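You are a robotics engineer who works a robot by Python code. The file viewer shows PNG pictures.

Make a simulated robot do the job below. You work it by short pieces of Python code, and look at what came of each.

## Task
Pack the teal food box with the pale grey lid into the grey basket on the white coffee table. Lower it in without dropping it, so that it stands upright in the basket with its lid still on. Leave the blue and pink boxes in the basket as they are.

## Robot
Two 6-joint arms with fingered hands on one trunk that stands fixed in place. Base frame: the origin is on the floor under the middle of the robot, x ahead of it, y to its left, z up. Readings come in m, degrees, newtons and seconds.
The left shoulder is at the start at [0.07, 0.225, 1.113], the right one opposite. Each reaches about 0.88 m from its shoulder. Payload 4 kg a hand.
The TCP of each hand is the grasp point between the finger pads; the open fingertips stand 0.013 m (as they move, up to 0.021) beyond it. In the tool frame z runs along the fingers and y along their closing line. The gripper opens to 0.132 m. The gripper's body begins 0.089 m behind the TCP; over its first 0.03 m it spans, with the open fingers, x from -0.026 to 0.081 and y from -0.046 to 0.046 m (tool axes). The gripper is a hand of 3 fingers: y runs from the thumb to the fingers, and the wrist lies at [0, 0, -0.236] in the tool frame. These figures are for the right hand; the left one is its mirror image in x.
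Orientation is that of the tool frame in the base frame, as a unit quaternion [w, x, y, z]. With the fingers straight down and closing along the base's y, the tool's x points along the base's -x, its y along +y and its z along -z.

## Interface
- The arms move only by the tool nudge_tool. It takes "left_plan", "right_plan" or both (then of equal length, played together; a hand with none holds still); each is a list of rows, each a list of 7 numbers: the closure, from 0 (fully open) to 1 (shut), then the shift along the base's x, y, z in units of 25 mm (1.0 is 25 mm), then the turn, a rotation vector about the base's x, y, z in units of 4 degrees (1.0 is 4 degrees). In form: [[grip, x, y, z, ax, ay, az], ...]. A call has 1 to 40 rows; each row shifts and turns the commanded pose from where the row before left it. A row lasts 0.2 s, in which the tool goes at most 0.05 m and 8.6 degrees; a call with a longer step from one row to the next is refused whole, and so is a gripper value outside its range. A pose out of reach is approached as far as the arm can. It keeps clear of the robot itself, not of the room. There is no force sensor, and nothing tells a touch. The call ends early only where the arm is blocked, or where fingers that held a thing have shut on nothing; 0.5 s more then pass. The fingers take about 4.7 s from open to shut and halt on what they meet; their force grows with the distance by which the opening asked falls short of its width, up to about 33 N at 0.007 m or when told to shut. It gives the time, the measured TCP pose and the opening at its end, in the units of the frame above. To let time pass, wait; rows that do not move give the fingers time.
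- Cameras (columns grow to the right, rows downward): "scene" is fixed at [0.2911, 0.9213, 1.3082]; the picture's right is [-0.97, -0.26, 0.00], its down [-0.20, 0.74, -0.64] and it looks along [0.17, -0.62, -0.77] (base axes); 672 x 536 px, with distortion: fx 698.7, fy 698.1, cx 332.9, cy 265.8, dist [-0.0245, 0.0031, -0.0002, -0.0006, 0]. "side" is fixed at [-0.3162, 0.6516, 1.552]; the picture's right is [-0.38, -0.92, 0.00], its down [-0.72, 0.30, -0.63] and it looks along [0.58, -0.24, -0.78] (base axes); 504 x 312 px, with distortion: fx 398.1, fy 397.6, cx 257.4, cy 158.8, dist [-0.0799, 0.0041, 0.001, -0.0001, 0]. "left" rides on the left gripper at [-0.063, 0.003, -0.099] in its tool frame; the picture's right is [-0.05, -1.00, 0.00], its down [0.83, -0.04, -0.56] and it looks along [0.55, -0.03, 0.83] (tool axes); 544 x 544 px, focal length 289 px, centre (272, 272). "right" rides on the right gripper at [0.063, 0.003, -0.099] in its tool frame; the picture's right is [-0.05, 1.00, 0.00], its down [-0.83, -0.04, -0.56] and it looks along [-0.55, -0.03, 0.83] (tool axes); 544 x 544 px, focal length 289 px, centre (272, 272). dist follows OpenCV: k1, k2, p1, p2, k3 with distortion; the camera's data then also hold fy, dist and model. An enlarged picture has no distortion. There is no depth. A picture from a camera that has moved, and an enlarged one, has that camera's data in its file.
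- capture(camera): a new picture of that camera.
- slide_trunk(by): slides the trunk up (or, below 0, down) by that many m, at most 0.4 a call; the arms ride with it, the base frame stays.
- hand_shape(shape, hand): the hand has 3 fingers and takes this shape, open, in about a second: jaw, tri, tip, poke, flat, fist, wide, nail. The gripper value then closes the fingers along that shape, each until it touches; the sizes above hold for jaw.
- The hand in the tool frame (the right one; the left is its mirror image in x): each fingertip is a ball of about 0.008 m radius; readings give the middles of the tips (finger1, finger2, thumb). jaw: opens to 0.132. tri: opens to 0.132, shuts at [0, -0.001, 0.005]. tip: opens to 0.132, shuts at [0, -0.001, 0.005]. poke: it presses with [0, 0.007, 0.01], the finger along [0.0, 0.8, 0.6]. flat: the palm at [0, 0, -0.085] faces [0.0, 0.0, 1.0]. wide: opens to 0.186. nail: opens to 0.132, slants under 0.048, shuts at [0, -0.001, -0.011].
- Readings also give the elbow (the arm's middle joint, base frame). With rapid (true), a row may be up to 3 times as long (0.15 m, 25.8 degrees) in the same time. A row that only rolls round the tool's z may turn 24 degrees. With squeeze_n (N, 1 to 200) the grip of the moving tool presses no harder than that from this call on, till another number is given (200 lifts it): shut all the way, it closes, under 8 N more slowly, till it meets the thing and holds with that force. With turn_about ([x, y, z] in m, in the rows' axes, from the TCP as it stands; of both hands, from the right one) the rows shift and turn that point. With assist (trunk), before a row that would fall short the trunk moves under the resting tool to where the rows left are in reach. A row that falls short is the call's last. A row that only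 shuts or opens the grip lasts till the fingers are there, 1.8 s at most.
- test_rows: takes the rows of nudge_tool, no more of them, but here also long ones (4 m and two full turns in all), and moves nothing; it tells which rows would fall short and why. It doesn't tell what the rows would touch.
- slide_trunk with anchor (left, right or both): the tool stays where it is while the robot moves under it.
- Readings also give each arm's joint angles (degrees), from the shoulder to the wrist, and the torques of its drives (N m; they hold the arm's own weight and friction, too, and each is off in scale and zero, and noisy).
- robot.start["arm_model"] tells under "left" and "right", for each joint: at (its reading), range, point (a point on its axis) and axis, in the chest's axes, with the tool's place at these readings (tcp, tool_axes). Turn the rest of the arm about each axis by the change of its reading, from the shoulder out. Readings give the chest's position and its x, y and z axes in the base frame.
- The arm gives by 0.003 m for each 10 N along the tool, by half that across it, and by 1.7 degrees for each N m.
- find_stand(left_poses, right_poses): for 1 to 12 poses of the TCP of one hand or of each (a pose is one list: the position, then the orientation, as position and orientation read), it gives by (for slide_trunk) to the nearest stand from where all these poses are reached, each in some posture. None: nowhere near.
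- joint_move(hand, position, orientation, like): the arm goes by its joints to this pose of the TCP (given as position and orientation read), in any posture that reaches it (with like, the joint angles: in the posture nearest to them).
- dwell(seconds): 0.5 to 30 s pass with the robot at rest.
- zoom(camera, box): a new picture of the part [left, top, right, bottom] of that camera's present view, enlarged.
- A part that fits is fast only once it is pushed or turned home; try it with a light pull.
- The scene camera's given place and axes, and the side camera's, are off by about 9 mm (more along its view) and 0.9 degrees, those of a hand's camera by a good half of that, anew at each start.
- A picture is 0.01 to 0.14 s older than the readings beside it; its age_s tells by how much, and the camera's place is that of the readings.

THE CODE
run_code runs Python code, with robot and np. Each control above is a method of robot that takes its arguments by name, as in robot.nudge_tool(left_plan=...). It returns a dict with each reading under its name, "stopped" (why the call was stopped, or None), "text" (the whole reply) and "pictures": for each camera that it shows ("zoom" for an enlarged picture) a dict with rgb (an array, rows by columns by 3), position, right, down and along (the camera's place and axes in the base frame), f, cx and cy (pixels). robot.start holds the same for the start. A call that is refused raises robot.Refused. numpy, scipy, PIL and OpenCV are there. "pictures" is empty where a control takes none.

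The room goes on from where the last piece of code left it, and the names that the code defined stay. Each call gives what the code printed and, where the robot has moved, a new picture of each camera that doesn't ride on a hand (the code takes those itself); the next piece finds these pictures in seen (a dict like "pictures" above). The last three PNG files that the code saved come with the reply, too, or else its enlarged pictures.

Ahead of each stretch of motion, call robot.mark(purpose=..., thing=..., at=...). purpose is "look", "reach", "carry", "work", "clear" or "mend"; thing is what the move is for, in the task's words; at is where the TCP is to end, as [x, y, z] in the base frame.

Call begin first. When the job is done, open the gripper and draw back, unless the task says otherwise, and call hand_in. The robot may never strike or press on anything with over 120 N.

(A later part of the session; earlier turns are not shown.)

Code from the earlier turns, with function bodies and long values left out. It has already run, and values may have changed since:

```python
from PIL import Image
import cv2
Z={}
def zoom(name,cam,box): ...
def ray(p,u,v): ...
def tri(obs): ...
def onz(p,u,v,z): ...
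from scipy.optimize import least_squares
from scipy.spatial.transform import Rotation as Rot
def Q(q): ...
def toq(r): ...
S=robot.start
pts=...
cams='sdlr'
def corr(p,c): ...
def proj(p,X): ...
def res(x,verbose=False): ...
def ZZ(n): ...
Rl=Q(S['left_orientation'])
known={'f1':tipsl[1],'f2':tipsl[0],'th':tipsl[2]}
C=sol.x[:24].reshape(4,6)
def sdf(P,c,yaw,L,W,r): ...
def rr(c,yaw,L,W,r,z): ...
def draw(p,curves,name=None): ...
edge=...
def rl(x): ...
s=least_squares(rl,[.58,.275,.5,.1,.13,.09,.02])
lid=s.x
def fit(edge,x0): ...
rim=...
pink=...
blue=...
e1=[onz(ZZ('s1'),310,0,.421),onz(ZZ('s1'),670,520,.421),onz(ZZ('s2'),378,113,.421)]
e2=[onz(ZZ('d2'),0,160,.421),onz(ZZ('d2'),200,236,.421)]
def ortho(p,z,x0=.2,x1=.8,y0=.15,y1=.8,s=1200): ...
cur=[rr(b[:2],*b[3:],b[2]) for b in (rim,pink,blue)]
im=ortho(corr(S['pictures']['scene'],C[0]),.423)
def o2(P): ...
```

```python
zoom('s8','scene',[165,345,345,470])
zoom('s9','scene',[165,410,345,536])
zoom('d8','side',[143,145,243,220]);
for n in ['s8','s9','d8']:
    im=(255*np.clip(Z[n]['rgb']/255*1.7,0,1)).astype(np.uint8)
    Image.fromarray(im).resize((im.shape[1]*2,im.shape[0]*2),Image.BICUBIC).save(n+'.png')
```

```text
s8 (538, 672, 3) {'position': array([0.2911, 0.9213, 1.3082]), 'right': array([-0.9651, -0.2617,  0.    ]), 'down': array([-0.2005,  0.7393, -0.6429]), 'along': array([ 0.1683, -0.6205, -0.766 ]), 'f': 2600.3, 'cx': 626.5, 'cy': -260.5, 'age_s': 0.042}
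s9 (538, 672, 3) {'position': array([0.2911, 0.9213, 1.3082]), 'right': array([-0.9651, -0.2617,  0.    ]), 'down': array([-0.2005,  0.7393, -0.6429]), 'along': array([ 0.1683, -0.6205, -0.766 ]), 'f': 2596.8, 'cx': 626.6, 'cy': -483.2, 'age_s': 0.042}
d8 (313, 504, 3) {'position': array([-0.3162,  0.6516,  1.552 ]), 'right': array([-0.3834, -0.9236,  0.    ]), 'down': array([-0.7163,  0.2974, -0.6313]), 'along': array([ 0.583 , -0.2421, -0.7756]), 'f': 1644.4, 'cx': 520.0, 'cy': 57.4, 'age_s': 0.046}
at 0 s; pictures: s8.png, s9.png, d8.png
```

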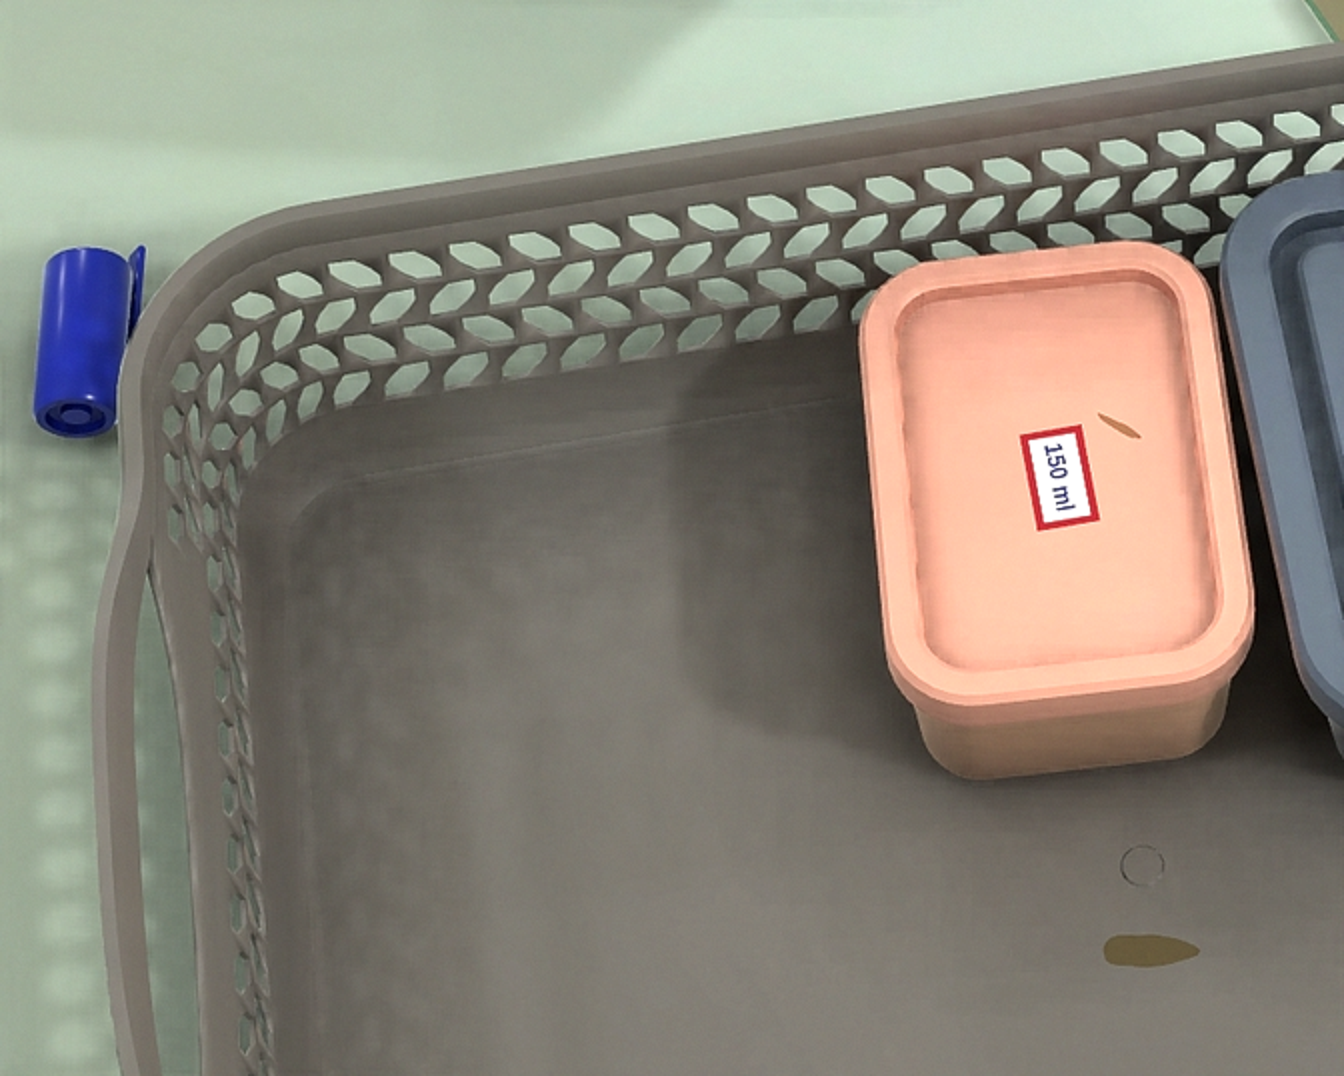

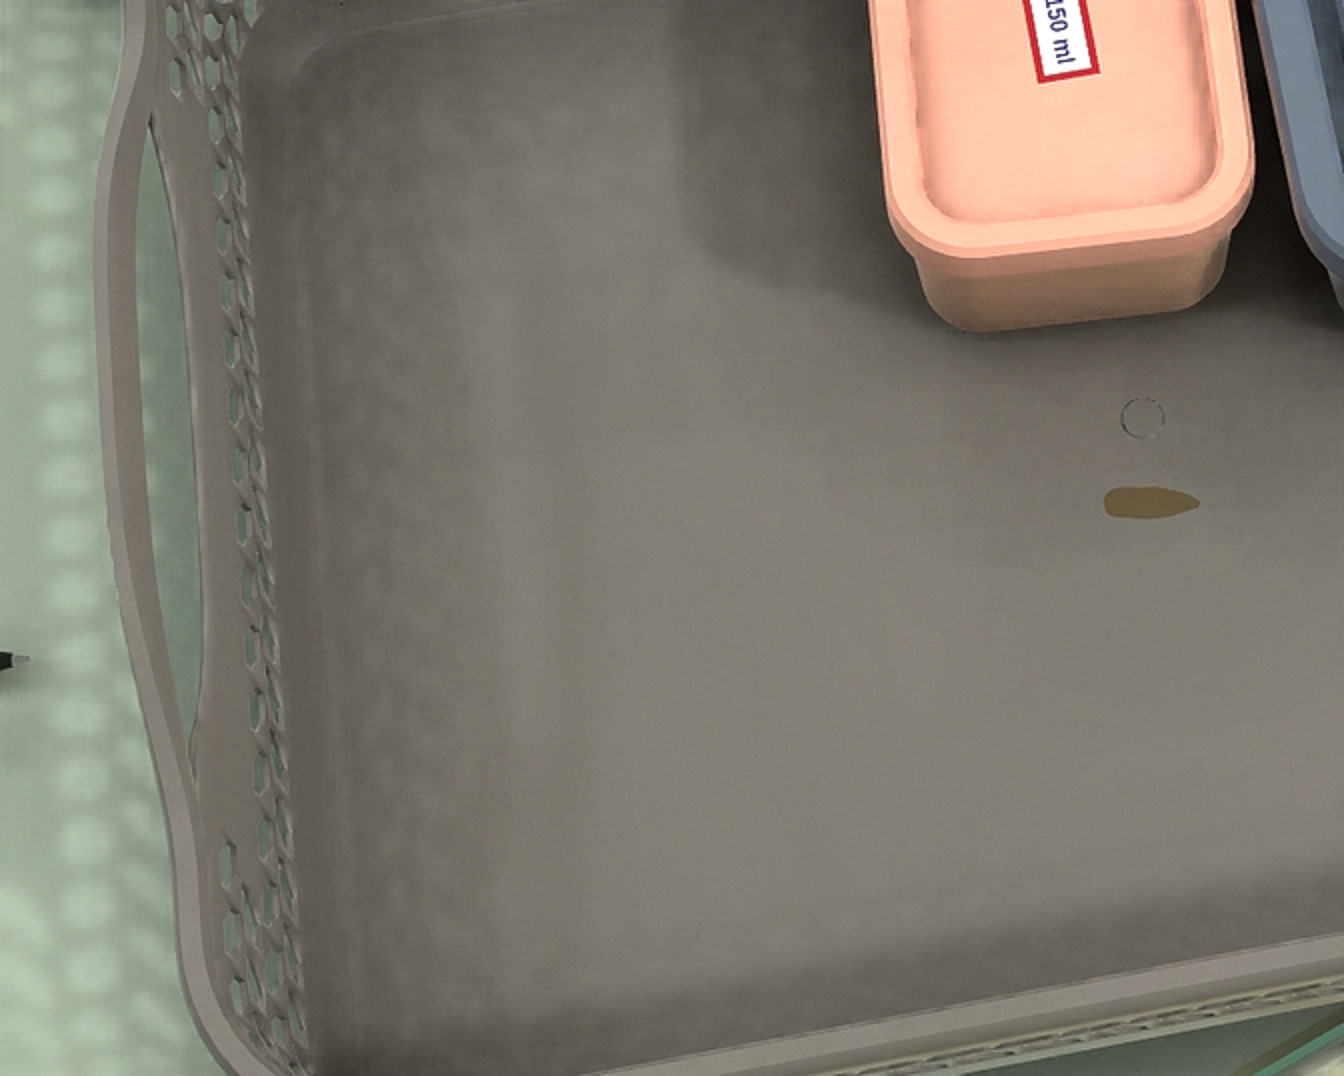

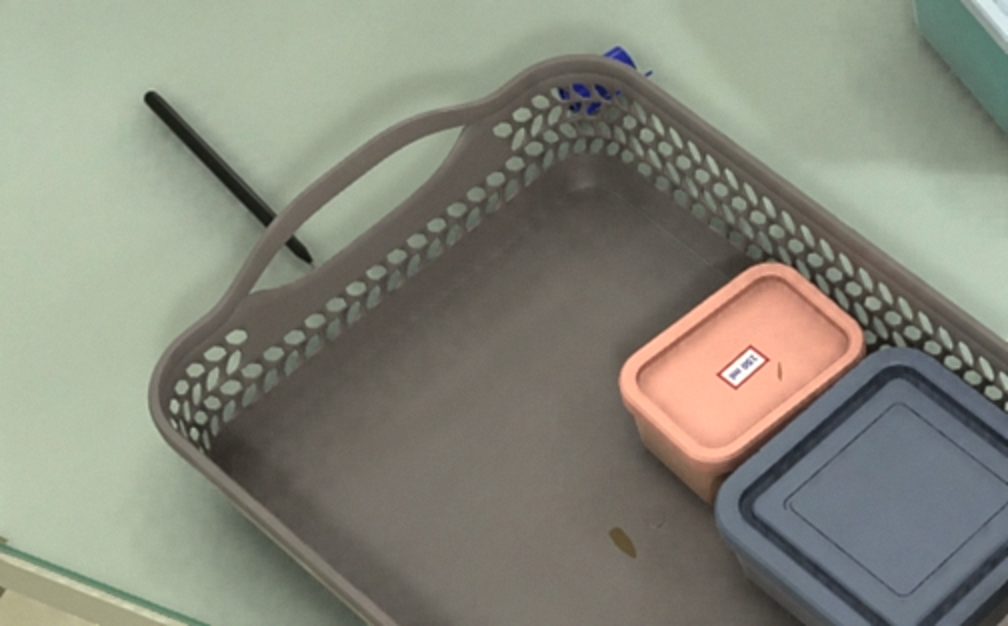

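```python
zf=.4235
h=lambda n,u,v,z:onz(ZZ(n),u/2,v/2,z)
bc=h('s8',1142,866,zf);a,b=h('s8',370,474,zf),h('s8',830,402,zf)
print(bc,np.degrees(np.arctan2(*(a-b)[1::-1])))
a2,b2=h('s8',320,203,.483),h('s8',1330,43,.483);print(np.degrees(np.arctan2(*(a2-b2)[1::-1])))
byaw=np.arctan2(*(a2-b2)[1::-1]);U=np.array([np.cos(byaw),np.sin(byaw),0]);V=np.array([-U[1],U[0],0])
B=lambda P:np.array([(P-bc)@U,(P-bc)@V,P[2]]).round(4)
print('floor',B(a),B(b),B(h('s9',297,100,zf)),B(h('s9',345,800,zf)))
for k,s_,d_ in [('h end1',(150,115),(468,127)),('h end2',(195,785),(246,293))]:
    X,e=tri([(ZZ('s9'),s_[0]/2,s_[1]/2),(ZZ('d8'),d_[0]/2,d_[1]/2)]);print(k,B(X),e)
for z in (.478,.483,.488,.493):
    print(z,'far outer',B(h('s8',700,142,z)),'far inner',B(h('s8',700,160,z)),'near inner',B(h('s9',1000,998,z)),'near outer',B(h('s9',1000,1022,z)),'end outer',B(h('s9',178,940,z)),'end inner',B(h('s9',202,940,z)))
for b_ in (pink,blue,rim):print(B(b_[:3]),np.degrees(b_[3]-byaw))
print('pink bottom',B(h('s8',1080,768,zf)))
print('handle',[B(h('s9',120,400,z)) for z in (.49,.5,.51)],[B(h('d8',345,165,z)) for z in (.49,.5,.51)])
# skirt of lid
c=lid[:3];n=np.array([-np.sin(lid[3]),np.cos(lid[3]),0])
for uv in [(300,262),(300,270),(300,290)]:
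    o,d=ray(ZZ('s7'),*uv);t=(.05-(o-c)@n)/(d@n);print('skirt',(o+t*d).round(4))
```

```text
[0.41201625 0.51920094 0.4235    ] 25.258312043661686
25.808620305850656
floor [ 0.1302 -0.1055  0.4235] [ 0.0423 -0.1047  0.4235] [ 0.1452 -0.0927  0.4235] [0.1467 0.0432 0.4235]
h end1 [ 0.1648 -0.0596  0.4833] [0.0009, 0.0009]
h end2 [0.1642 0.0608 0.4853] [0.001, 0.001]
0.478 far outer [ 0.0597 -0.1323  0.478 ] far inner [ 0.0602 -0.1283  0.478 ] near inner [0.0427 0.1167 0.478 ] near outer [0.0433 0.1204 0.478 ] end outer [0.1691 0.0834 0.478 ] end inner [0.1654 0.0841 0.478 ]
0.483 far outer [ 0.0597 -0.129   0.483 ] far inner [ 0.0602 -0.1251  0.483 ] near inner [0.0428 0.1185 0.483 ] near outer [0.0434 0.1221 0.483 ] end outer [0.1685 0.0854 0.483 ] end inner [0.1647 0.0861 0.483 ]
0.488 far outer [ 0.0597 -0.1257  0.488 ] far inner [ 0.0602 -0.1219  0.488 ] near inner [0.0429 0.1202 0.488 ] near outer [0.0435 0.1239 0.488 ] end outer [0.1678 0.0873 0.488 ] end inner [0.1641 0.088  0.488 ]
0.493 far outer [ 0.0597 -0.1225  0.493 ] far inner [ 0.0602 -0.1186  0.493 ] near inner [0.043 0.122 0.493] near outer [0.0436 0.1256 0.493 ] end outer [0.1671 0.0893 0.493 ] end inner [0.1635 0.09   0.493 ]
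[ 0.0053 -0.0608  0.4636] -4.828583448827705
[-0.0884 -0.0555  0.4645] -2.87447969578957
[-0.0021 -0.0013  0.4813] -0.37997004375524146
pink bottom [ 0.0078 -0.0209  0.4235]
handle [array([ 0.1719, -0.0044,  0.49  ]), array([0.1705, 0.0006, 0.5   ]), array([0.1691, 0.0057, 0.51  ])] [array([ 0.1821, -0.008 ,  0.49  ]), array([ 0.1747, -0.0038,  0.5   ]), array([1.674e-01, 4.000e-04, 5.100e-01])]
skirt [0.571  0.3239 0.5027]
skirt [0.5713 0.324  0.4996]
skirt [0.5719 0.3241 0.4917]
at 0 s; pictures: none, as the robot has not moved
```

```python
def dense(P,n=6):
    P=np.asarray(P);N=np.roll(P,-1,0);return np.concatenate([P+(N-P)*t for t in np.linspace(0,1,n,endpoint=False)])
pk=B(pink[:3])[:2];bl=B(blue[:3])[:2]
def clear(x):
    c=np.array(x[:2]);y=x[2];n=np.array([-np.sin(y),np.cos(y)])
    bot=dense(rr(c,y,.122,.087,.017,0),20);mid=dense(rr(c,y,.127,.091,.019,0),20)
    fg=dense(rr(c+n*.06,y,.044,.03,.006,0));th=dense(rr(c-n*.06,y,.024,.03,.006,0))
    ob=lambda P:min(sdf(P,pk,pink[3]-byaw,*pink[4:]).min(),sdf(P,bl,blue[3]-byaw,*blue[4:]).min())
    w=lambda P:-sdf(P,np.zeros(2),0,.324,.238,.03).max()
    return np.array([-sdf(bot,np.zeros(2),0,.294,.21,.02).max(),ob(mid),ob(fg),ob(th),w(fg),w(th)])
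for yd in range(-60,101,10):
    best=max(((clear([u,v,np.radians(yd)]).min(),u,v) for u in np.arange(.04,.11,.002) for v in np.arange(0,.06,.002)))
    print(yd,np.round(best,4),clear([best[1],best[2],np.radians(yd)]).round(4))
def ori(yaw):return Rot.from_euler('z',yaw)*Q([0,0,1,0])
pl=bc+.075*U+.04*V
print(pl)
print(robot.find_stand(left_poses=[[.58,.275,.455]+toq(ori(lid[3])),[.58,.275,.57]+toq(ori(lid[3])),[pl[0],pl[1],.455]+toq(ori(byaw)),[pl[0],pl[1],.62]+toq(ori(byaw))])['text'])
```

```text
-60 [0.0031 0.08   0.032 ] [0.0047 0.0197 0.1107 0.0031 0.0083 0.1013]
-50 [-0.0006  0.082   0.036 ] [-0.0006  0.0275  0.1179  0.      0.0109  0.1001]
-40 [-0.0006  0.078   0.04  ] [-0.0006  0.0292  0.1197 -0.0003  0.0099  0.0963]
-30 [0.0007 0.078  0.042 ] [0.0007 0.0305 0.121  0.0013 0.0033 0.0923]
-20 [0.0027 0.076  0.04  ] [0.0037 0.025  0.1157 0.0031 0.0027 0.0861]
-10 [0.0083 0.072  0.03  ] [0.0101 0.0089 0.1011 0.0083 0.0123 0.074 ]
0 [0.008 0.076 0.036] [0.01   0.0082 0.1033 0.024  0.008  0.074 ]
10 [0.0043 0.076  0.038 ] [0.0061 0.0044 0.0996 0.0356 0.0043 0.0621]
20 [0.0027 0.076  0.04  ] [0.0037 0.0032 0.0951 0.0459 0.0027 0.0508]
30 [0.0027 0.076  0.04  ] [0.0027 0.0037 0.0879 0.0549 0.0053 0.0403]
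40 [0.0033 0.074  0.036 ] [0.0034 0.0033 0.0758 0.0605 0.0139 0.0331]
50 [0.0038 0.076  0.032 ] [0.0053 0.0038 0.0634 0.0696 0.0244 0.0233]
60 [0.0047 0.08   0.032 ] [0.0047 0.0049 0.0546 0.0811 0.0327 0.0133]
70 [0.0037 0.084  0.034 ] [0.0037 0.0047 0.0477 0.0927 0.0404 0.0051]
80 [0.0035 0.082  0.036 ] [0.0041 0.0035 0.0403 0.0982 0.0493 0.005 ]
90 [0.005 0.082 0.038] [0.006  0.0063 0.0318 0.105  0.059  0.005 ]
100 [0.0062 0.08   0.032 ] [0.0081 0.0062 0.0143 0.1051 0.0741 0.007 ]
[0.46212059 0.58786356 0.4235    ]
by: -0.3
at 0 s; pictures: scene, side
```

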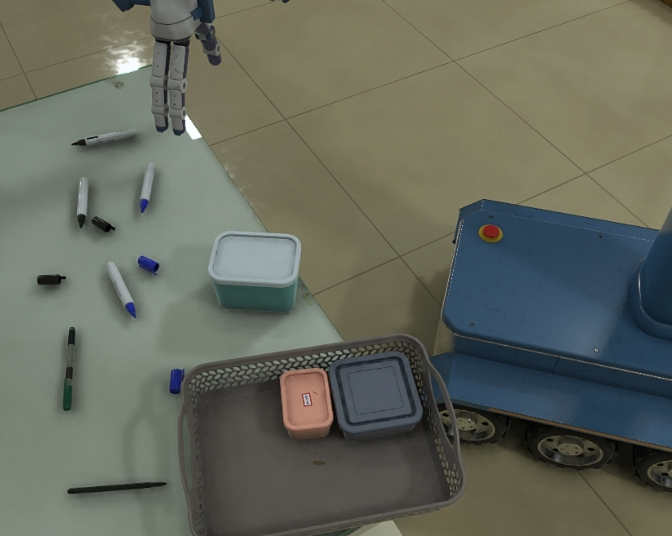

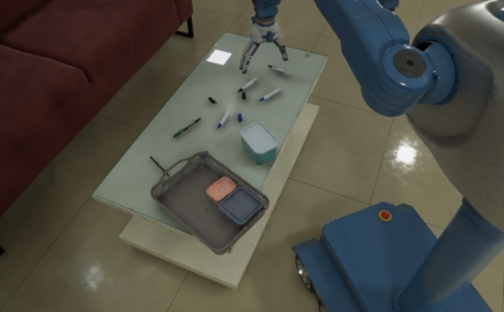

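```python
am=S['arm_model']['left']
def fk(q):
    R=np.eye(3);t=np.zeros(3);P=[]
    for i in range(7):
        p=np.array(am['point'][i]);P.append(R@p+t)
        Ri=Rot.from_rotvec(np.array(am['axis'][i])*np.radians(q[i]-am['at'][i])).as_matrix()
        t=t+R@(p-Ri@p);R=R@Ri
    return R@am['tcp']+t,R@np.array(am['tool_axes']).T,np.array(P)
CA=np.array(S['chest axes']).T;CP=np.array(S['chest position'])
def ik(p,Rt,dz,q0):
    def f(q):
        t,R,_=fk(q);return np.r_[(CA@t+CP+[0,0,dz]-p)*10,Rot.from_matrix(CA@R@Rt.as_matrix().T).as_rotvec(),q[2]*.01]
    s=least_squares(f,q0);return s.x,np.abs(s.fun).max(),CA@fk(s.x)[2][3]+CP+[0,0,dz]
for yd in (-8,-6,-5,-4,-2):
    best=max(((clear([u,v,np.radians(yd)]).min(),u,v) for u in np.arange(.066,.084,.001) for v in np.arange(0.026,.042,.001)))
    print(yd,np.round(best,4),clear([best[1],best[2],np.radians(yd)]).round(4))
pl=bc+.074*U+.033*V;pyaw=byaw-np.radians(6)
for dz in (-.15,-.2,-.25,-.3):
    q=np.array(am['at'])
    for p,y in [([.58,.275,.455],lid[3]),([.58,.275,.56],lid[3]),([pl[0],pl[1],.56],pyaw),([pl[0],pl[1],.455],pyaw)]:
        q,e,el=ik(np.array(p),ori(y),dz,q);print(dz,np.round(p,3),q.round(0),round(e,4),el.round(2))
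for p,y in [([.58,.275,.455],lid[3]),([pl[0],pl[1],.455],pyaw)]:print(robot.find_stand(left_poses=[list(p)+toq(ori(y))])['text'])
print(robot.test_rows(left_plan=[[0,-3.2,2,-8,0,0,2.8],[0,0,0,-4,0,0,0],[0,0,0,4,0,0,0],[0,-4.6,12.3,0,0,0,2.2],[0,0,0,-4,0,0,0]])['text'])
```

```text
-8 [0.0096 0.073  0.032 ] [0.0098 0.0096 0.1025 0.0116 0.0105 0.0759]
-6 [0.0093 0.074  0.033 ] [0.0096 0.0093 0.1028 0.0149 0.0097 0.0768]
-5 [0.0089 0.075  0.034 ] [0.0089 0.0096 0.1036 0.017  0.0089 0.0778]
-4 [0.0089 0.075  0.034 ] [0.0093 0.0089 0.1031 0.0182 0.0091 0.0778]
-2 [0.0085 0.076  0.035 ] [0.0091 0.0087 0.1034 0.0216 0.0085 0.0758]
-0.15 [0.58  0.275 0.455] [ 93.   6.  -0.  62.  -0. -31.  96.] 0.0 [0.39 0.26 0.95]
-0.15 [0.58  0.275 0.56 ] [110.   7.   0.  77.  -4. -33.  98.] 0.0 [0.38 0.26 1.05]
-0.15 [0.464 0.581 0.56 ] [115.  51.  -0.  70. -31. -40.  86.] 0.0 [0.27 0.48 1.02]
-0.15 [0.464 0.581 0.455] [ 89.  42.   0.  54.   1. -36.  67.] 0.0 [0.31 0.44 0.93]
-0.2 [0.58  0.275 0.455] [101.   6.   0.  70.  -2. -31.  97.] 0.0 [0.39 0.26 0.95]
-0.2 [0.58  0.275 0.56 ] [117.   7.   0.  81.  -6. -36.  99.] 0.0 [0.37 0.26 1.03]
-0.2 [0.464 0.581 0.56 ] [126.  55.  -0.  75. -42. -46.  93.] 0.0 [0.24 0.49 1.  ]
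-0.2 [0.464 0.581 0.455] [102.  46.   0.  63. -15. -36.  76.] 0.0 [0.29 0.46 0.93]
-0.25 [0.58  0.275 0.455] [109.   7.   0.  76.  -4. -33.  98.] 0.0 [0.38 0.26 0.94]
-0.25 [0.58  0.275 0.56 ] [124.   8.  -0.  84.  -7. -40. 100.] 0.0 [0.35 0.27 1.02]
-0.25 [0.464 0.581 0.56 ] [137.  58.   0.  78. -50. -54.  97.] 0.0 [0.21 0.5  0.97]
-0.25 [0.464 0.581 0.455] [114.  51.  -0.  70. -29. -40.  85.] 0.0 [0.27 0.47 0.92]
-0.3 [0.58  0.275 0.455] [117.   7.  -0.  81.  -6. -36.  99.] 0.0 [0.37 0.26 0.93]
-0.3 [0.58  0.275 0.56 ] [130.   8.   0.  85.  -7. -45. 100.] 0.0 [0.33 0.27 1.  ]
-0.3 [0.464 0.581 0.56 ] [146.  60.  -0.  79. -54. -62.  99.] 0.0 [0.19 0.5  0.93]
-0.3 [0.464 0.581 0.455] [125.  55.   0.  74. -41. -46.  92.] 0.0 [0.24 0.49 0.9 ]
by: -0.4
by: -0.4
left hand would fall short: row 2, 5 (row 2: the arm is stretched; short by 0.03 m and 0.0 degrees; the last pose is in reach with the trunk moved by -0.15 m; with assist the robot looks for a place from which the rows are in reach)
left fingertips at the last pose, as now bent (base frame): [[0.449, 0.656, 0.448], [0.427, 0.648, 0.448], [0.489, 0.512, 0.449]]
at 0 s; pictures: scene, side
```

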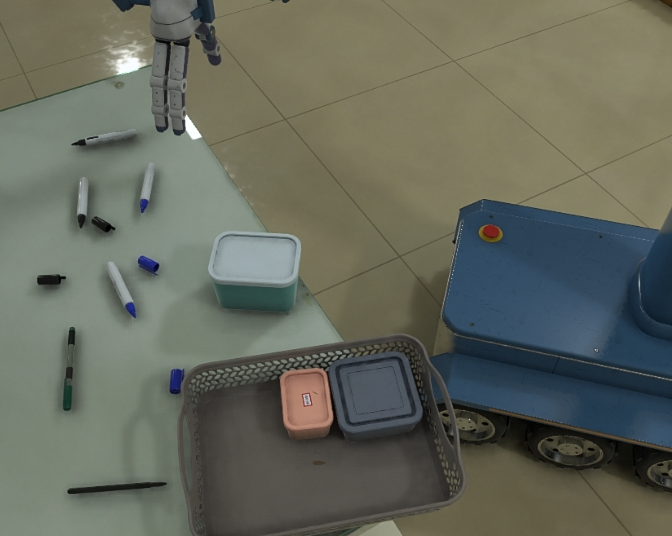

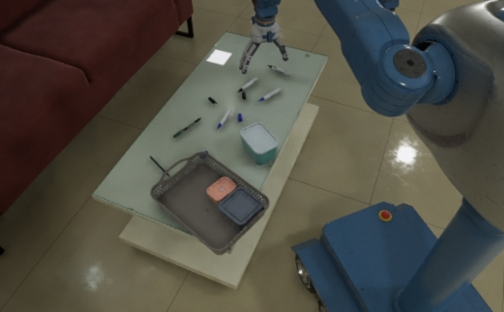

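```python
robot.mark(purpose='reach',thing='teal food box',at=[0.66,0.225,0.593])
st=robot.slide_trunk(by=-0.16);print(st['text'])
p=robot.capture(camera='left')['pictures']['left'];Z['l10']=p
im=draw(ZZ('l10'),[rr(lid[:2],*lid[3:],lid[2])]);Image.fromarray(im).resize((1088,1088),Image.BICUBIC).save('l10.png')
```

```text
t: 2.6
left_position: [0.6593, 0.2262, 0.5926]
left_orientation: [-0.001, -0.001, 1.0, 0.001]
left_width: 0.132
left_shape: jaw
left_fingertips: [[-0.0115, 0.0738, 0.0056], [0.012, 0.0742, 0.0045], [-0.0009, -0.0743, 0.004]]
left_joint angles: [108.8, 0.0, 0.0, 60.1, -0.1, -47.7, 90.1]
left_joint torques: [16.74, -0.63, -1.0, -4.17, -0.01, 0.18, 0.32]
left_elbow: [0.3879, 0.2252, 1.0324]
right_position: [0.6679, -0.2258, 0.5253]
right_orientation: [0.007, -0.001, 1.0, 0.0]
right_width: 0.1317
right_shape: jaw
right_fingertips: [[0.012, 0.0743, 0.0053], [-0.0127, 0.0746, 0.0049], [0.0003, -0.075, 0.0043]]
right_joint angles: [97.2, 0.0, 0.0, 49.1, 0.0, -46.2, -90.0]
right_joint torques: [19.49, -0.37, -0.61, -5.05, -0.06, -0.16, -0.02]
right_elbow: [0.3926, -0.2248, 0.9641]
trunk travel left (down, up): [-0.486, 0.354]
chest position: [0.0182, -0.0005, 0.9524]
chest axes: [[0.9998, 0.0, -0.0192], [0.0, 1.0, 0.0], [0.0192, 0.0, 0.9998]]
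at 3 s; pictures: scene, side, l10.png
```

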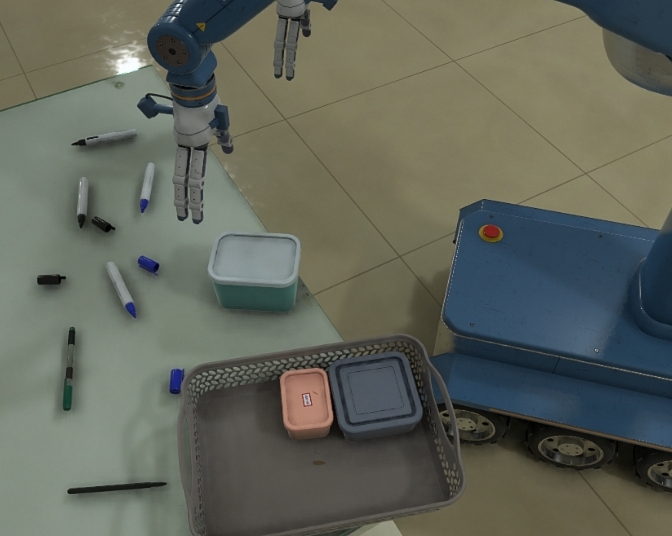

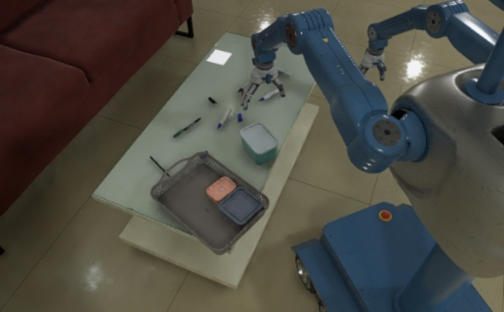

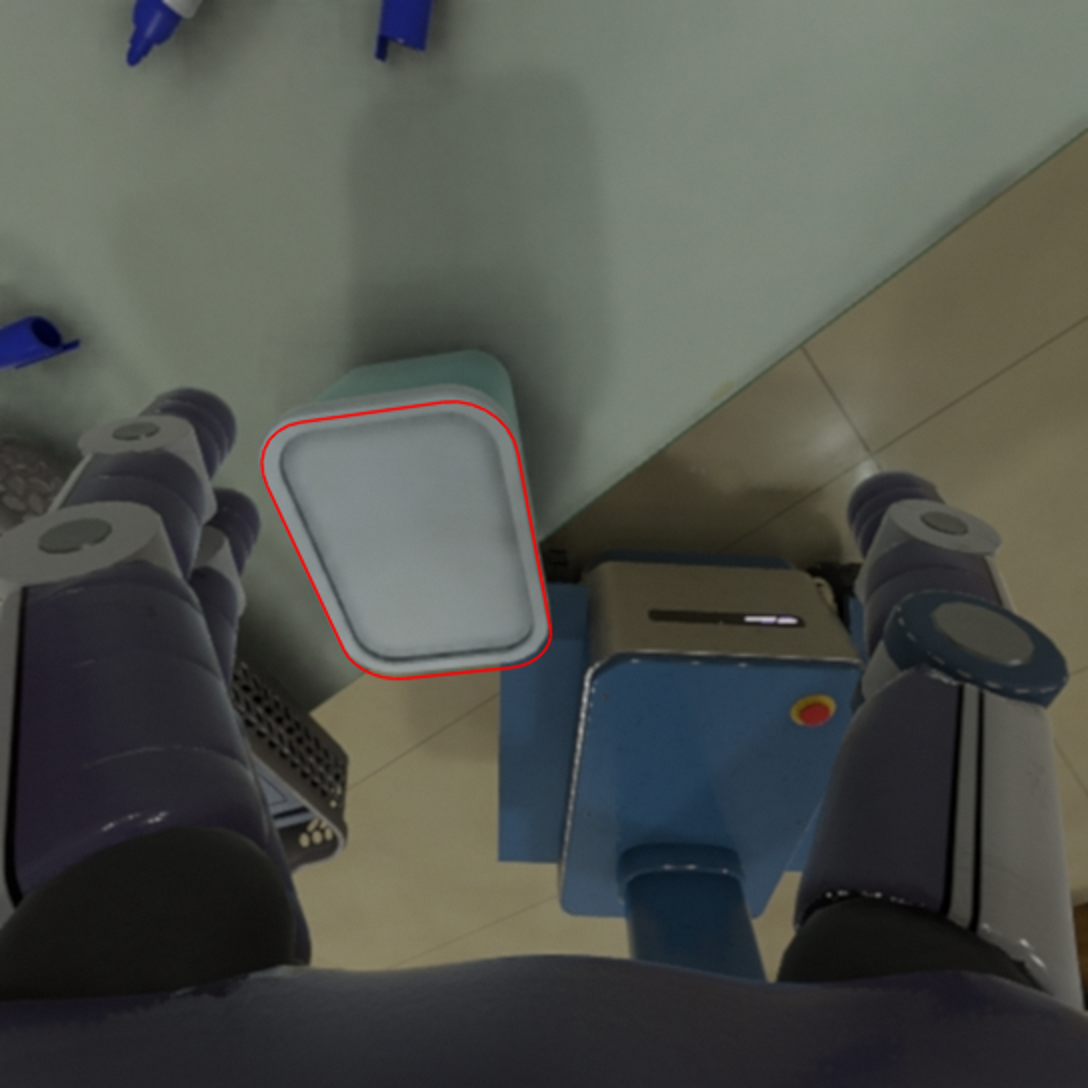

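```python
cmd={'p':np.array(st['left_position']),'R':Q(st['left_orientation'])}
def ease(n):
    t=np.linspace(0,1,n+1);return t*t*(3-2*t)
def rows_to(p,R,g,n):
    d=(np.array(p)-cmd['p'])/.025;w=np.degrees((R*cmd['R'].inv()).as_rotvec())/4
    return [[float(g)]+(d*s).tolist()+(w*s).tolist() for s in np.diff(ease(n))]
def play(rows,**k):
    global st
    st=robot.nudge_tool(left_plan=rows,**k)
    for r in rows:
        cmd['p']=cmd['p']+np.array(r[1:4])*.025;cmd['R']=Rot.from_rotvec(np.radians(np.array(r[4:])*4))*cmd['R']
    print('\n'.join(l for l in st['text'].split('\n') if not l.startswith(('right','chest axes','trunk'))),'\nstopped',st['stopped'])
tg=[.580,.275,.528]
robot.mark(purpose='reach',thing='teal food box',at=tg)
play(rows_to(tg,ori(lid[3]),.12,7))
Z['l11']=robot.capture(camera='left')['pictures']['left']
zoom('d11','side',[215,75,305,175]);zoom('s11','scene',[180,150,340,320])
im=draw(ZZ('l11'),[rr(lid[:2],*lid[3:],lid[2])]);Image.fromarray(im).resize((1088,1088),Image.BICUBIC).save('l11.png')
```

```text
t: 4.5
left_position: [0.5793, 0.2761, 0.5276]
left_orientation: [0.003, -0.096, 0.995, 0.001]
left_width: 0.1145
left_shape: jaw
left_fingertips: [[-0.0121, 0.0661, 0.0053], [0.0116, 0.0663, 0.0052], [-0.0004, -0.0669, 0.0039]]
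left_joint angles: [110.1, 7.2, 0.0, 80.3, -5.2, -28.3, 98.8]
left_joint torques: [15.87, -2.83, -1.08, -2.48, -0.04, 0.08, 0.36]
left_elbow: [0.3824, 0.2623, 1.0333]
left joints allow a turn about the tool's z of: [270.0, -70.0]
chest position: [0.0183, -0.0005, 0.9523] 
stopped None
d11 (313, 504, 3) {'position': array([-0.3162,  0.6516,  1.552 ]), 'right': array([-0.3834, -0.9236,  0.    ]), 'down': array([-0.7163,  0.2974, -0.6313]), 'along': array([ 0.583 , -0.2421, -0.7756]), 'f': 1237.2, 'cx': 243.8, 'cy': 261.9, 'age_s': 0.026}
s11 (538, 672, 3) {'position': array([0.2911, 0.9213, 1.3082]), 'right': array([-0.9651, -0.2617,  0.    ]), 'down': array([-0.2005,  0.7393, -0.6429]), 'along': array([ 0.1683, -0.6205, -0.766 ]), 'f': 2205.0, 'cx': 566.3, 'cy': 366.2, 'age_s': 0.022}
at 5 s; pictures: scene, side, d11.png, s11.png, l11.png
```

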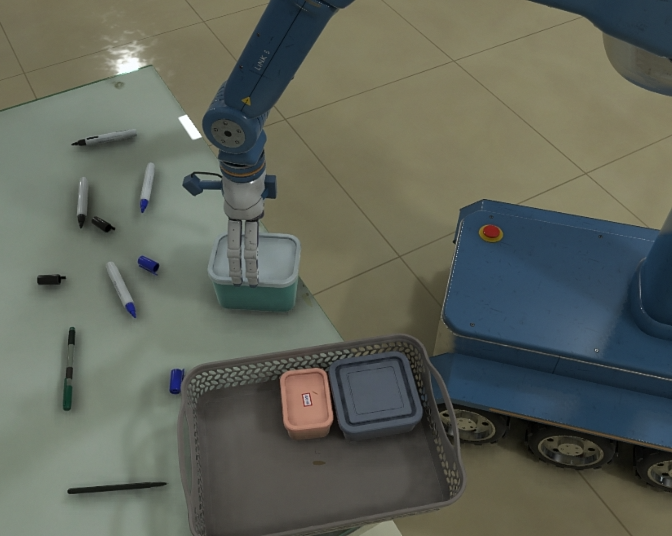

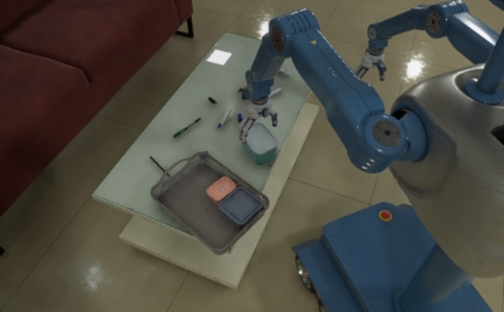

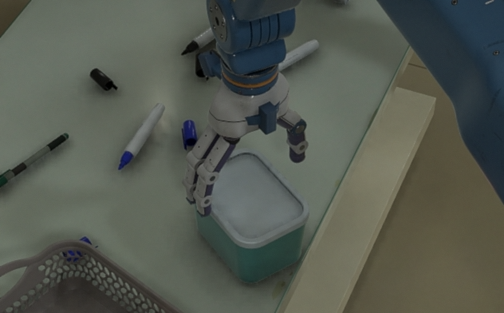

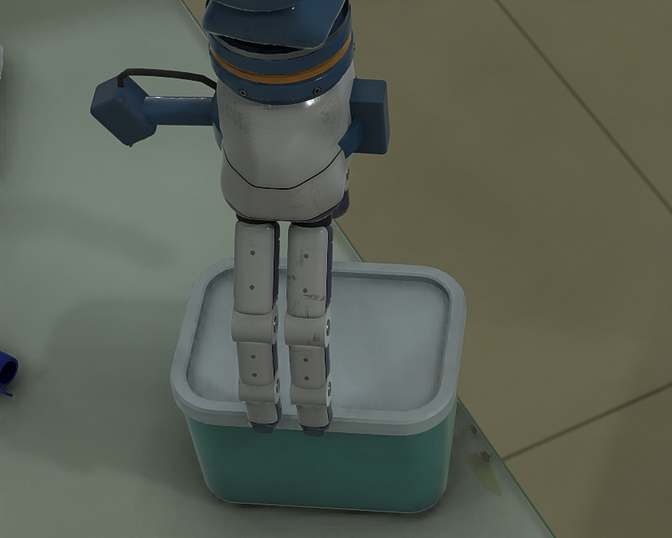

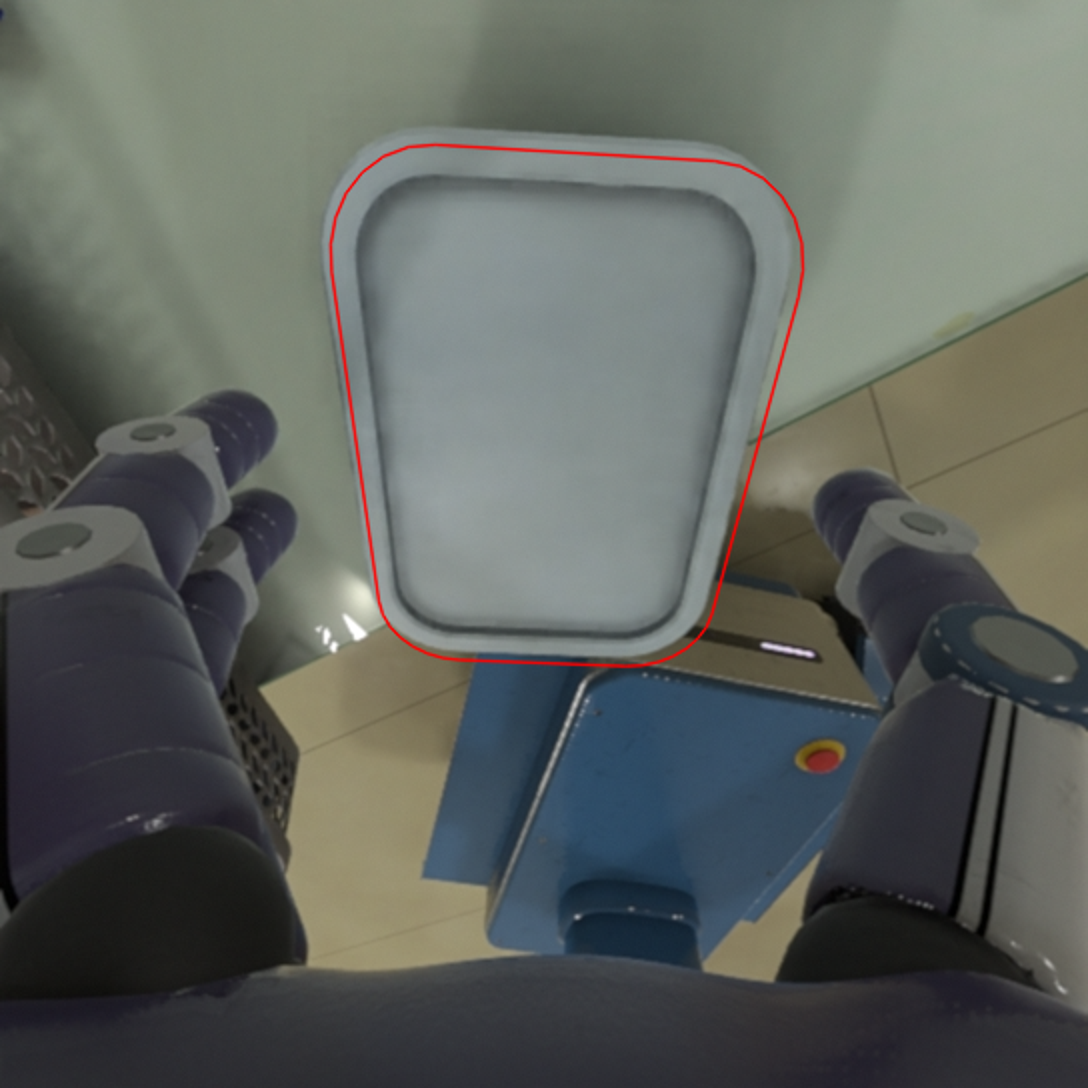

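```python
def T(P,s=None):
    s=s or st;return Q(s['left_orientation']).inv().apply(np.array(P)-s['left_position'])
def W(P,s=None):
    s=s or st;return Q(s['left_orientation']).apply(P)+s['left_position']
def onx(p,u,v,x):
    o,d=ray(p,u,v);o2=T(o);d2=T(o+d)-o2;return o2+d2*(x-o2[0])/d2[0]
for nm,p in (('raw',Z['l11']),('corr',ZZ('l11'))):
    print(nm,(proj(p,W(st['left_fingertips']))*2).round(0).tolist())
    for k,u,v,x in [('tip1',236,430,-.012),('DIP',153,432,-.0195),('PIP',53,540,-.021),('ttip',853,508,0),('tDIP',925,524,-.009),('tPIP',1025,648,-.011)]:
        print(' ',k,onx(p,u/2,v/2,x).round(4))
    for z in (.497,.5,.503):
        print(' ',z,[T(onz(p,u/2,v/2,z)).round(4).tolist() for u,v in [(327,290),(370,560),(783,300),(719,560),(560,134),(540,655)]])
```

```text
raw [[214.0, 463.0], [242.0, 560.0], [858.0, 545.0]]
  tip1 [-0.012   0.069   0.0215]
  DIP [-0.0195  0.0738  0.002 ]
  PIP [-0.021  0.065 -0.036]
  ttip [ 0.     -0.0736  0.0209]
  tDIP [-0.009  -0.0752 -0.0007]
  tPIP [-0.011  -0.068  -0.0381]
  0.497 [[-0.0403, 0.0476, 0.0309], [0.0284, 0.0464, 0.0305], [-0.0434, -0.0477, 0.0308], [0.0232, -0.0489, 0.0304], [-0.0693, 0.001, 0.031], [0.0615, -0.0018, 0.0302]]
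  0.5 [[-0.0408, 0.0466, 0.0279], [0.0262, 0.0454, 0.0275], [-0.0439, -0.0465, 0.0278], [0.0212, -0.0477, 0.0274], [-0.0692, 0.001, 0.028], [0.0585, -0.0016, 0.0272]]
  0.503 [[-0.0414, 0.0456, 0.0249], [0.024, 0.0444, 0.0245], [-0.0444, -0.0453, 0.0248], [0.0191, -0.0465, 0.0244], [-0.0691, 0.0011, 0.025], [0.0556, -0.0015, 0.0243]]
corr [[230.0, 454.0], [255.0, 549.0], [853.0, 534.0]]
  tip1 [-0.012   0.0701  0.0173]
  DIP [-0.0195  0.0751 -0.002 ]
  PIP [-0.021   0.0665 -0.0399]
  ttip [ 0.     -0.0726  0.0162]
  tDIP [-0.009  -0.0744 -0.0052]
  tPIP [-0.011  -0.0675 -0.0424]
  0.497 [[-0.0395, 0.05, 0.0309], [0.0319, 0.049, 0.0305], [-0.0425, -0.0487, 0.0308], [0.0267, -0.0499, 0.0304], [-0.0694, 0.0016, 0.031], [0.0665, -0.0009, 0.0302]]
  0.5 [[-0.0401, 0.0489, 0.0279], [0.0297, 0.048, 0.0275], [-0.043, -0.0475, 0.0278], [0.0246, -0.0487, 0.0274], [-0.0693, 0.0016, 0.028], [0.0635, -0.0008, 0.0272]]
  0.503 [[-0.0407, 0.0479, 0.0249], [0.0275, 0.047, 0.0245], [-0.0435, -0.0463, 0.0248], [0.0225, -0.0474, 0.0244], [-0.0692, 0.0017, 0.025], [0.0605, -0.0007, 0.0242]]
at 5 s; pictures: none, as the robot has not moved
```

```python
pts['A'].append(('l10',132/2,63/2));pts['button']+= [('l10',816/2,714/2),('l11',821/2,761/2)]
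tp=W(st['left_fingertips'])
pts['g1']=[('l11',236/2,430/2),('s11',265,416),('d11',193,197)];pts['g2']=[('l11',262/2,524/2),('s11',316,420),('d11',204,209)];pts['g3']=[('l11',853/2,508/2),('d11',297,155)]
known.update(g1=tp[0],g2=tp[1],g3=tp[2])
names=list(pts);X0=np.array([tri([(ZZ(n),u,v) for n,u,v in pts[k]])[0] for k in names])
# inner lid edge (sharp in all views)
inner={'l11':[(u/2,v/2) for u,v in [(358,260),(376,420),(394,585),(460,634),(540,636),(620,638),(686,600),(720,440),(752,280),(670,187),(555,181),(440,175)]],
's1':[(230,131),(350,135),(475,141),(521,185),(515,240),(507,295),(450,333),(320,328),(195,322),(147,280),(159,225),(173,170)],
'l1':[(116,185),(150,310),(187,425),(245,467),(315,460),(385,451),(424,405),(403,275),(381,160),(320,107),(240,118),(165,130)]}
def res2(x):
    Cc=x[:24].reshape(4,6);l=x[-7:]
    r=[sdf(np.array([onz(corr(Z[n],Cc[cams.index(n[0])]),u,v,l[2]) for u,v in e]),l[:2],*l[3:])/.001 for n,e in inner.items()]
    return np.r_[res(x[:-7]),np.concatenate(r),(l[6]-.014)/.002]
sol=least_squares(res2,np.r_[C.ravel(),X0.ravel(),lid[:4],.12,.084,.014],loss='soft_l1')
res(sol.x[:-7],True);C=sol.x[:24].reshape(4,6);print(np.degrees(C[:,:3]).round(2),C[:,3:].round(4));li=sol.x[-7:];print(li.round(4),np.degrees(li[3]),sol.fun[-37:].round(1))
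print('lid in tool',T(li[:3]))
p=ZZ('l11')
for k,u,v,x in [('tip1',236,430,-.012),('DIP',153,432,-.0205),('PIP',53,540,-.0215),('ttip',853,508,0),('tDIP',925,524,-.0095),('tPIP',1025,648,-.011)]:
    print(' ',k,onx(p,u/2,v/2,x).round(4))
print([T(onz(p,u/2,v/2,li[2]-.002)).round(4).tolist() for u,v in [(327,290),(370,560),(783,300),(719,560),(560,134),(540,655)]])
```

```text
button s5 [-0.2 -0. ] | button d5 [0.3 0.3] | button l5 [-0.3 -0.2] | button l10 [-0.4  0.6] | button l11 [1.  0.2] | [ 0.2242 -0.0949  0.2766]
screw s5 [ 0.1 -0.3] | screw d5 [ 0.3 -0.2] | screw l5 [-0.6 -0.4] | [ 0.2287 -0.1431  0.2682]
tile s5 [-0.1 -0.6] | tile l5 [-0.7  0.1] | [ 4.147e-01 -2.191e-01 -1.000e-04]
A s3 [0.7 0.3] | A d3 [ 0.1 -0.5] | A l3 [ 0.4 -1. ] | A l10 [-1.   1.1] | [0.7413 0.3834 0.4271]
cap s3 [-0.9  0.6] | cap d3 [-0.1 -1.3] | cap l3 [0.5 0.6] | [0.7681 0.2786 0.4273]
B s3 [-0.  -0.1] | B d3 [-0.1  0.2] | [0.8278 0.1726 0.4275]
C s3 [0.  0.1] | C d3 [ 0.  -0.2] | [0.9122 0.2365 0.4296]
bcap s3 [0.1 0.3] | bcap d3 [ 0.2 -0.7] | [0.906  0.3533 0.4301]
D s4 [-0. -0.] | D d4 [-0.3 -1.6] | D r4 [-0.  -0.9] | [1.0358 0.0449 0.4308]
stain s4 [ 0.1 -0.2] | stain d4 [-0.3  1.6] | stain r4 [-0.1  0.8] | [ 1.0428 -0.1631  0.4229]
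corner s4 [0.4 0.3] | corner d4 [-0.3  0.3] | corner r4 [-0.2  0.8] | [ 1.0053 -0.2502  0.421 ]
label s2 [0.1 0.4] | label d2 [ 0.4 -0.8] | [0.4407 0.4664 0.458 ]
bstain s2 [0.  0.1] | bstain d2 [ 0.1 -0.2] | [0.4045 0.5344 0.4225]
blue s2 [-0.4  0.5] | blue d2 [-0.2 -0.4] | blue l2 [0.6 0.6] | [0.3541 0.432  0.4665]
f1 s4 [ 2.5 -2.9] | f1 d4 [-1.   0.4] | [0.6484 0.3003 0.7482]
f2 s4 [ 0.9 -1.9] | f2 d4 [1.8 0.9] | [0.6715 0.3003 0.7475]
th s4 [-2.5  0.2] | th d4 [-1.5  1.3] | [0.6595 0.1497 0.7495]
g1 l11 [-0.3 -1.1] | g1 s11 [ 1.2 -0.5] | g1 d11 [ 0.  -0.1] | [0.5784 0.3434 0.5225]
g2 l11 [-0.8 -1. ] | g2 s11 [ 1.1 -1.1] | g2 d11 [-0.   0.9] | [0.5556 0.339  0.5222]
g3 l11 [-0.6 -0.2] | g3 d11 [-0.3  0.4] | [0.5928 0.2095 0.5242]
[[ 0.05  0.34 -0.19]
 [ 0.4  -0.05 -0.34]
 [ 0.01 -0.12  0.15]
 [-0.05 -0.13 -0.13]] [[ 0.004  -0.0017  0.0075]
 [ 0.0004 -0.0001  0.0017]
 [-0.0005  0.0085 -0.0067]
 [-0.0007  0.0005 -0.0001]]
[0.5776 0.2757 0.5022 0.2018 0.1203 0.0855 0.0141] 11.562213022110122 [-0.7 -0.3  0.5 -0.1 -0.3 -0.5  0.4 -0.1 -0.9  0.   0.1  0.2 -0.1  0.8
  1.   0.3  0.6  0.3 -0.6  0.2  0.4 -0.1  0.1 -0.5 -0.6  0.8  0.3 -0.9
  0.1  0.2 -0.4  0.1 -0.6 -0.4  0.2  0.2  0. ]
lid in tool [ 1.86034968e-03 -8.78162752e-05  2.54057887e-02]
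  tip1 [-0.012   0.0656  0.0041]
  DIP [-0.0205  0.0679 -0.0175]
  PIP [-0.0215  0.0603 -0.0515]
  ttip [ 0.     -0.0688  0.0041]
  tDIP [-0.0095 -0.0689 -0.0181]
  tPIP [-0.011  -0.0627 -0.0524]
[[-0.0356, 0.0505, 0.0277], [0.0368, 0.0494, 0.0273], [-0.0386, -0.0501, 0.0276], [0.0317, -0.0511, 0.0271], [-0.0661, 0.0011, 0.0278], [0.0718, -0.0013, 0.027]]
at 5 s; pictures: none, as the robot has not moved
```

```python
gp=np.array([.5782,.2751,.462]);gy=np.radians(11.5)
robot.mark(purpose='reach',thing='teal food box',at=gp.tolist())
play(rows_to(gp,ori(gy),.12,7)+[[.12,0,0,0,0,0,0],[1,0,0,0,0,0,0]],squeeze_n=20)
Z['l12']=robot.capture(camera='left')['pictures']['left']
zoom('d12','side',[225,105,300,175]);zoom('s12','scene',[185,200,335,325])
Image.fromarray(Z['l12']['rgb']).resize((1088,1088),Image.BICUBIC).save('l12.png');sg=st
```

```text
t: 9.1
left_position: [0.5781, 0.2731, 0.4621]
left_orientation: [0.001, -0.102, 0.995, 0.0]
left_width: 0.0853
left_shape: jaw
left_fingertips: [[-0.0121, 0.051, 0.005], [0.0128, 0.0506, 0.0052], [-0.0003, -0.0512, 0.0044]]
left_joint angles: [99.8, 6.2, 0.0, 72.5, -2.4, -26.1, 97.6]
left_joint torques: [16.71, -0.97, -1.27, -2.07, -0.03, 0.2, 0.29]
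left_elbow: [0.3898, 0.2603, 0.9781]
left joints allow a turn about the tool's z of: [270.0, -70.0]
chest position: [0.0184, -0.0004, 0.9523] 
stopped None
d12 (313, 504, 3) {'position': array([-0.3162,  0.6516,  1.552 ]), 'right': array([-0.3834, -0.9236,  0.    ]), 'down': array([-0.7163,  0.2974, -0.6313]), 'along': array([ 0.583 , -0.2421, -0.7756]), 'f': 1769.7, 'cx': 229.0, 'cy': 240.3, 'age_s': 0.045}
s12 (538, 672, 3) {'position': array([0.2911, 0.9213, 1.3082]), 'right': array([-0.9651, -0.2617,  0.    ]), 'down': array([-0.2005,  0.7393, -0.6429]), 'along': array([ 0.1683, -0.6205, -0.766 ]), 'f': 2999.5, 'cx': 649.1, 'cy': 282.7, 'age_s': 0.042}
at 9 s; pictures: scene, side, d12.png, s12.png, l12.png
```

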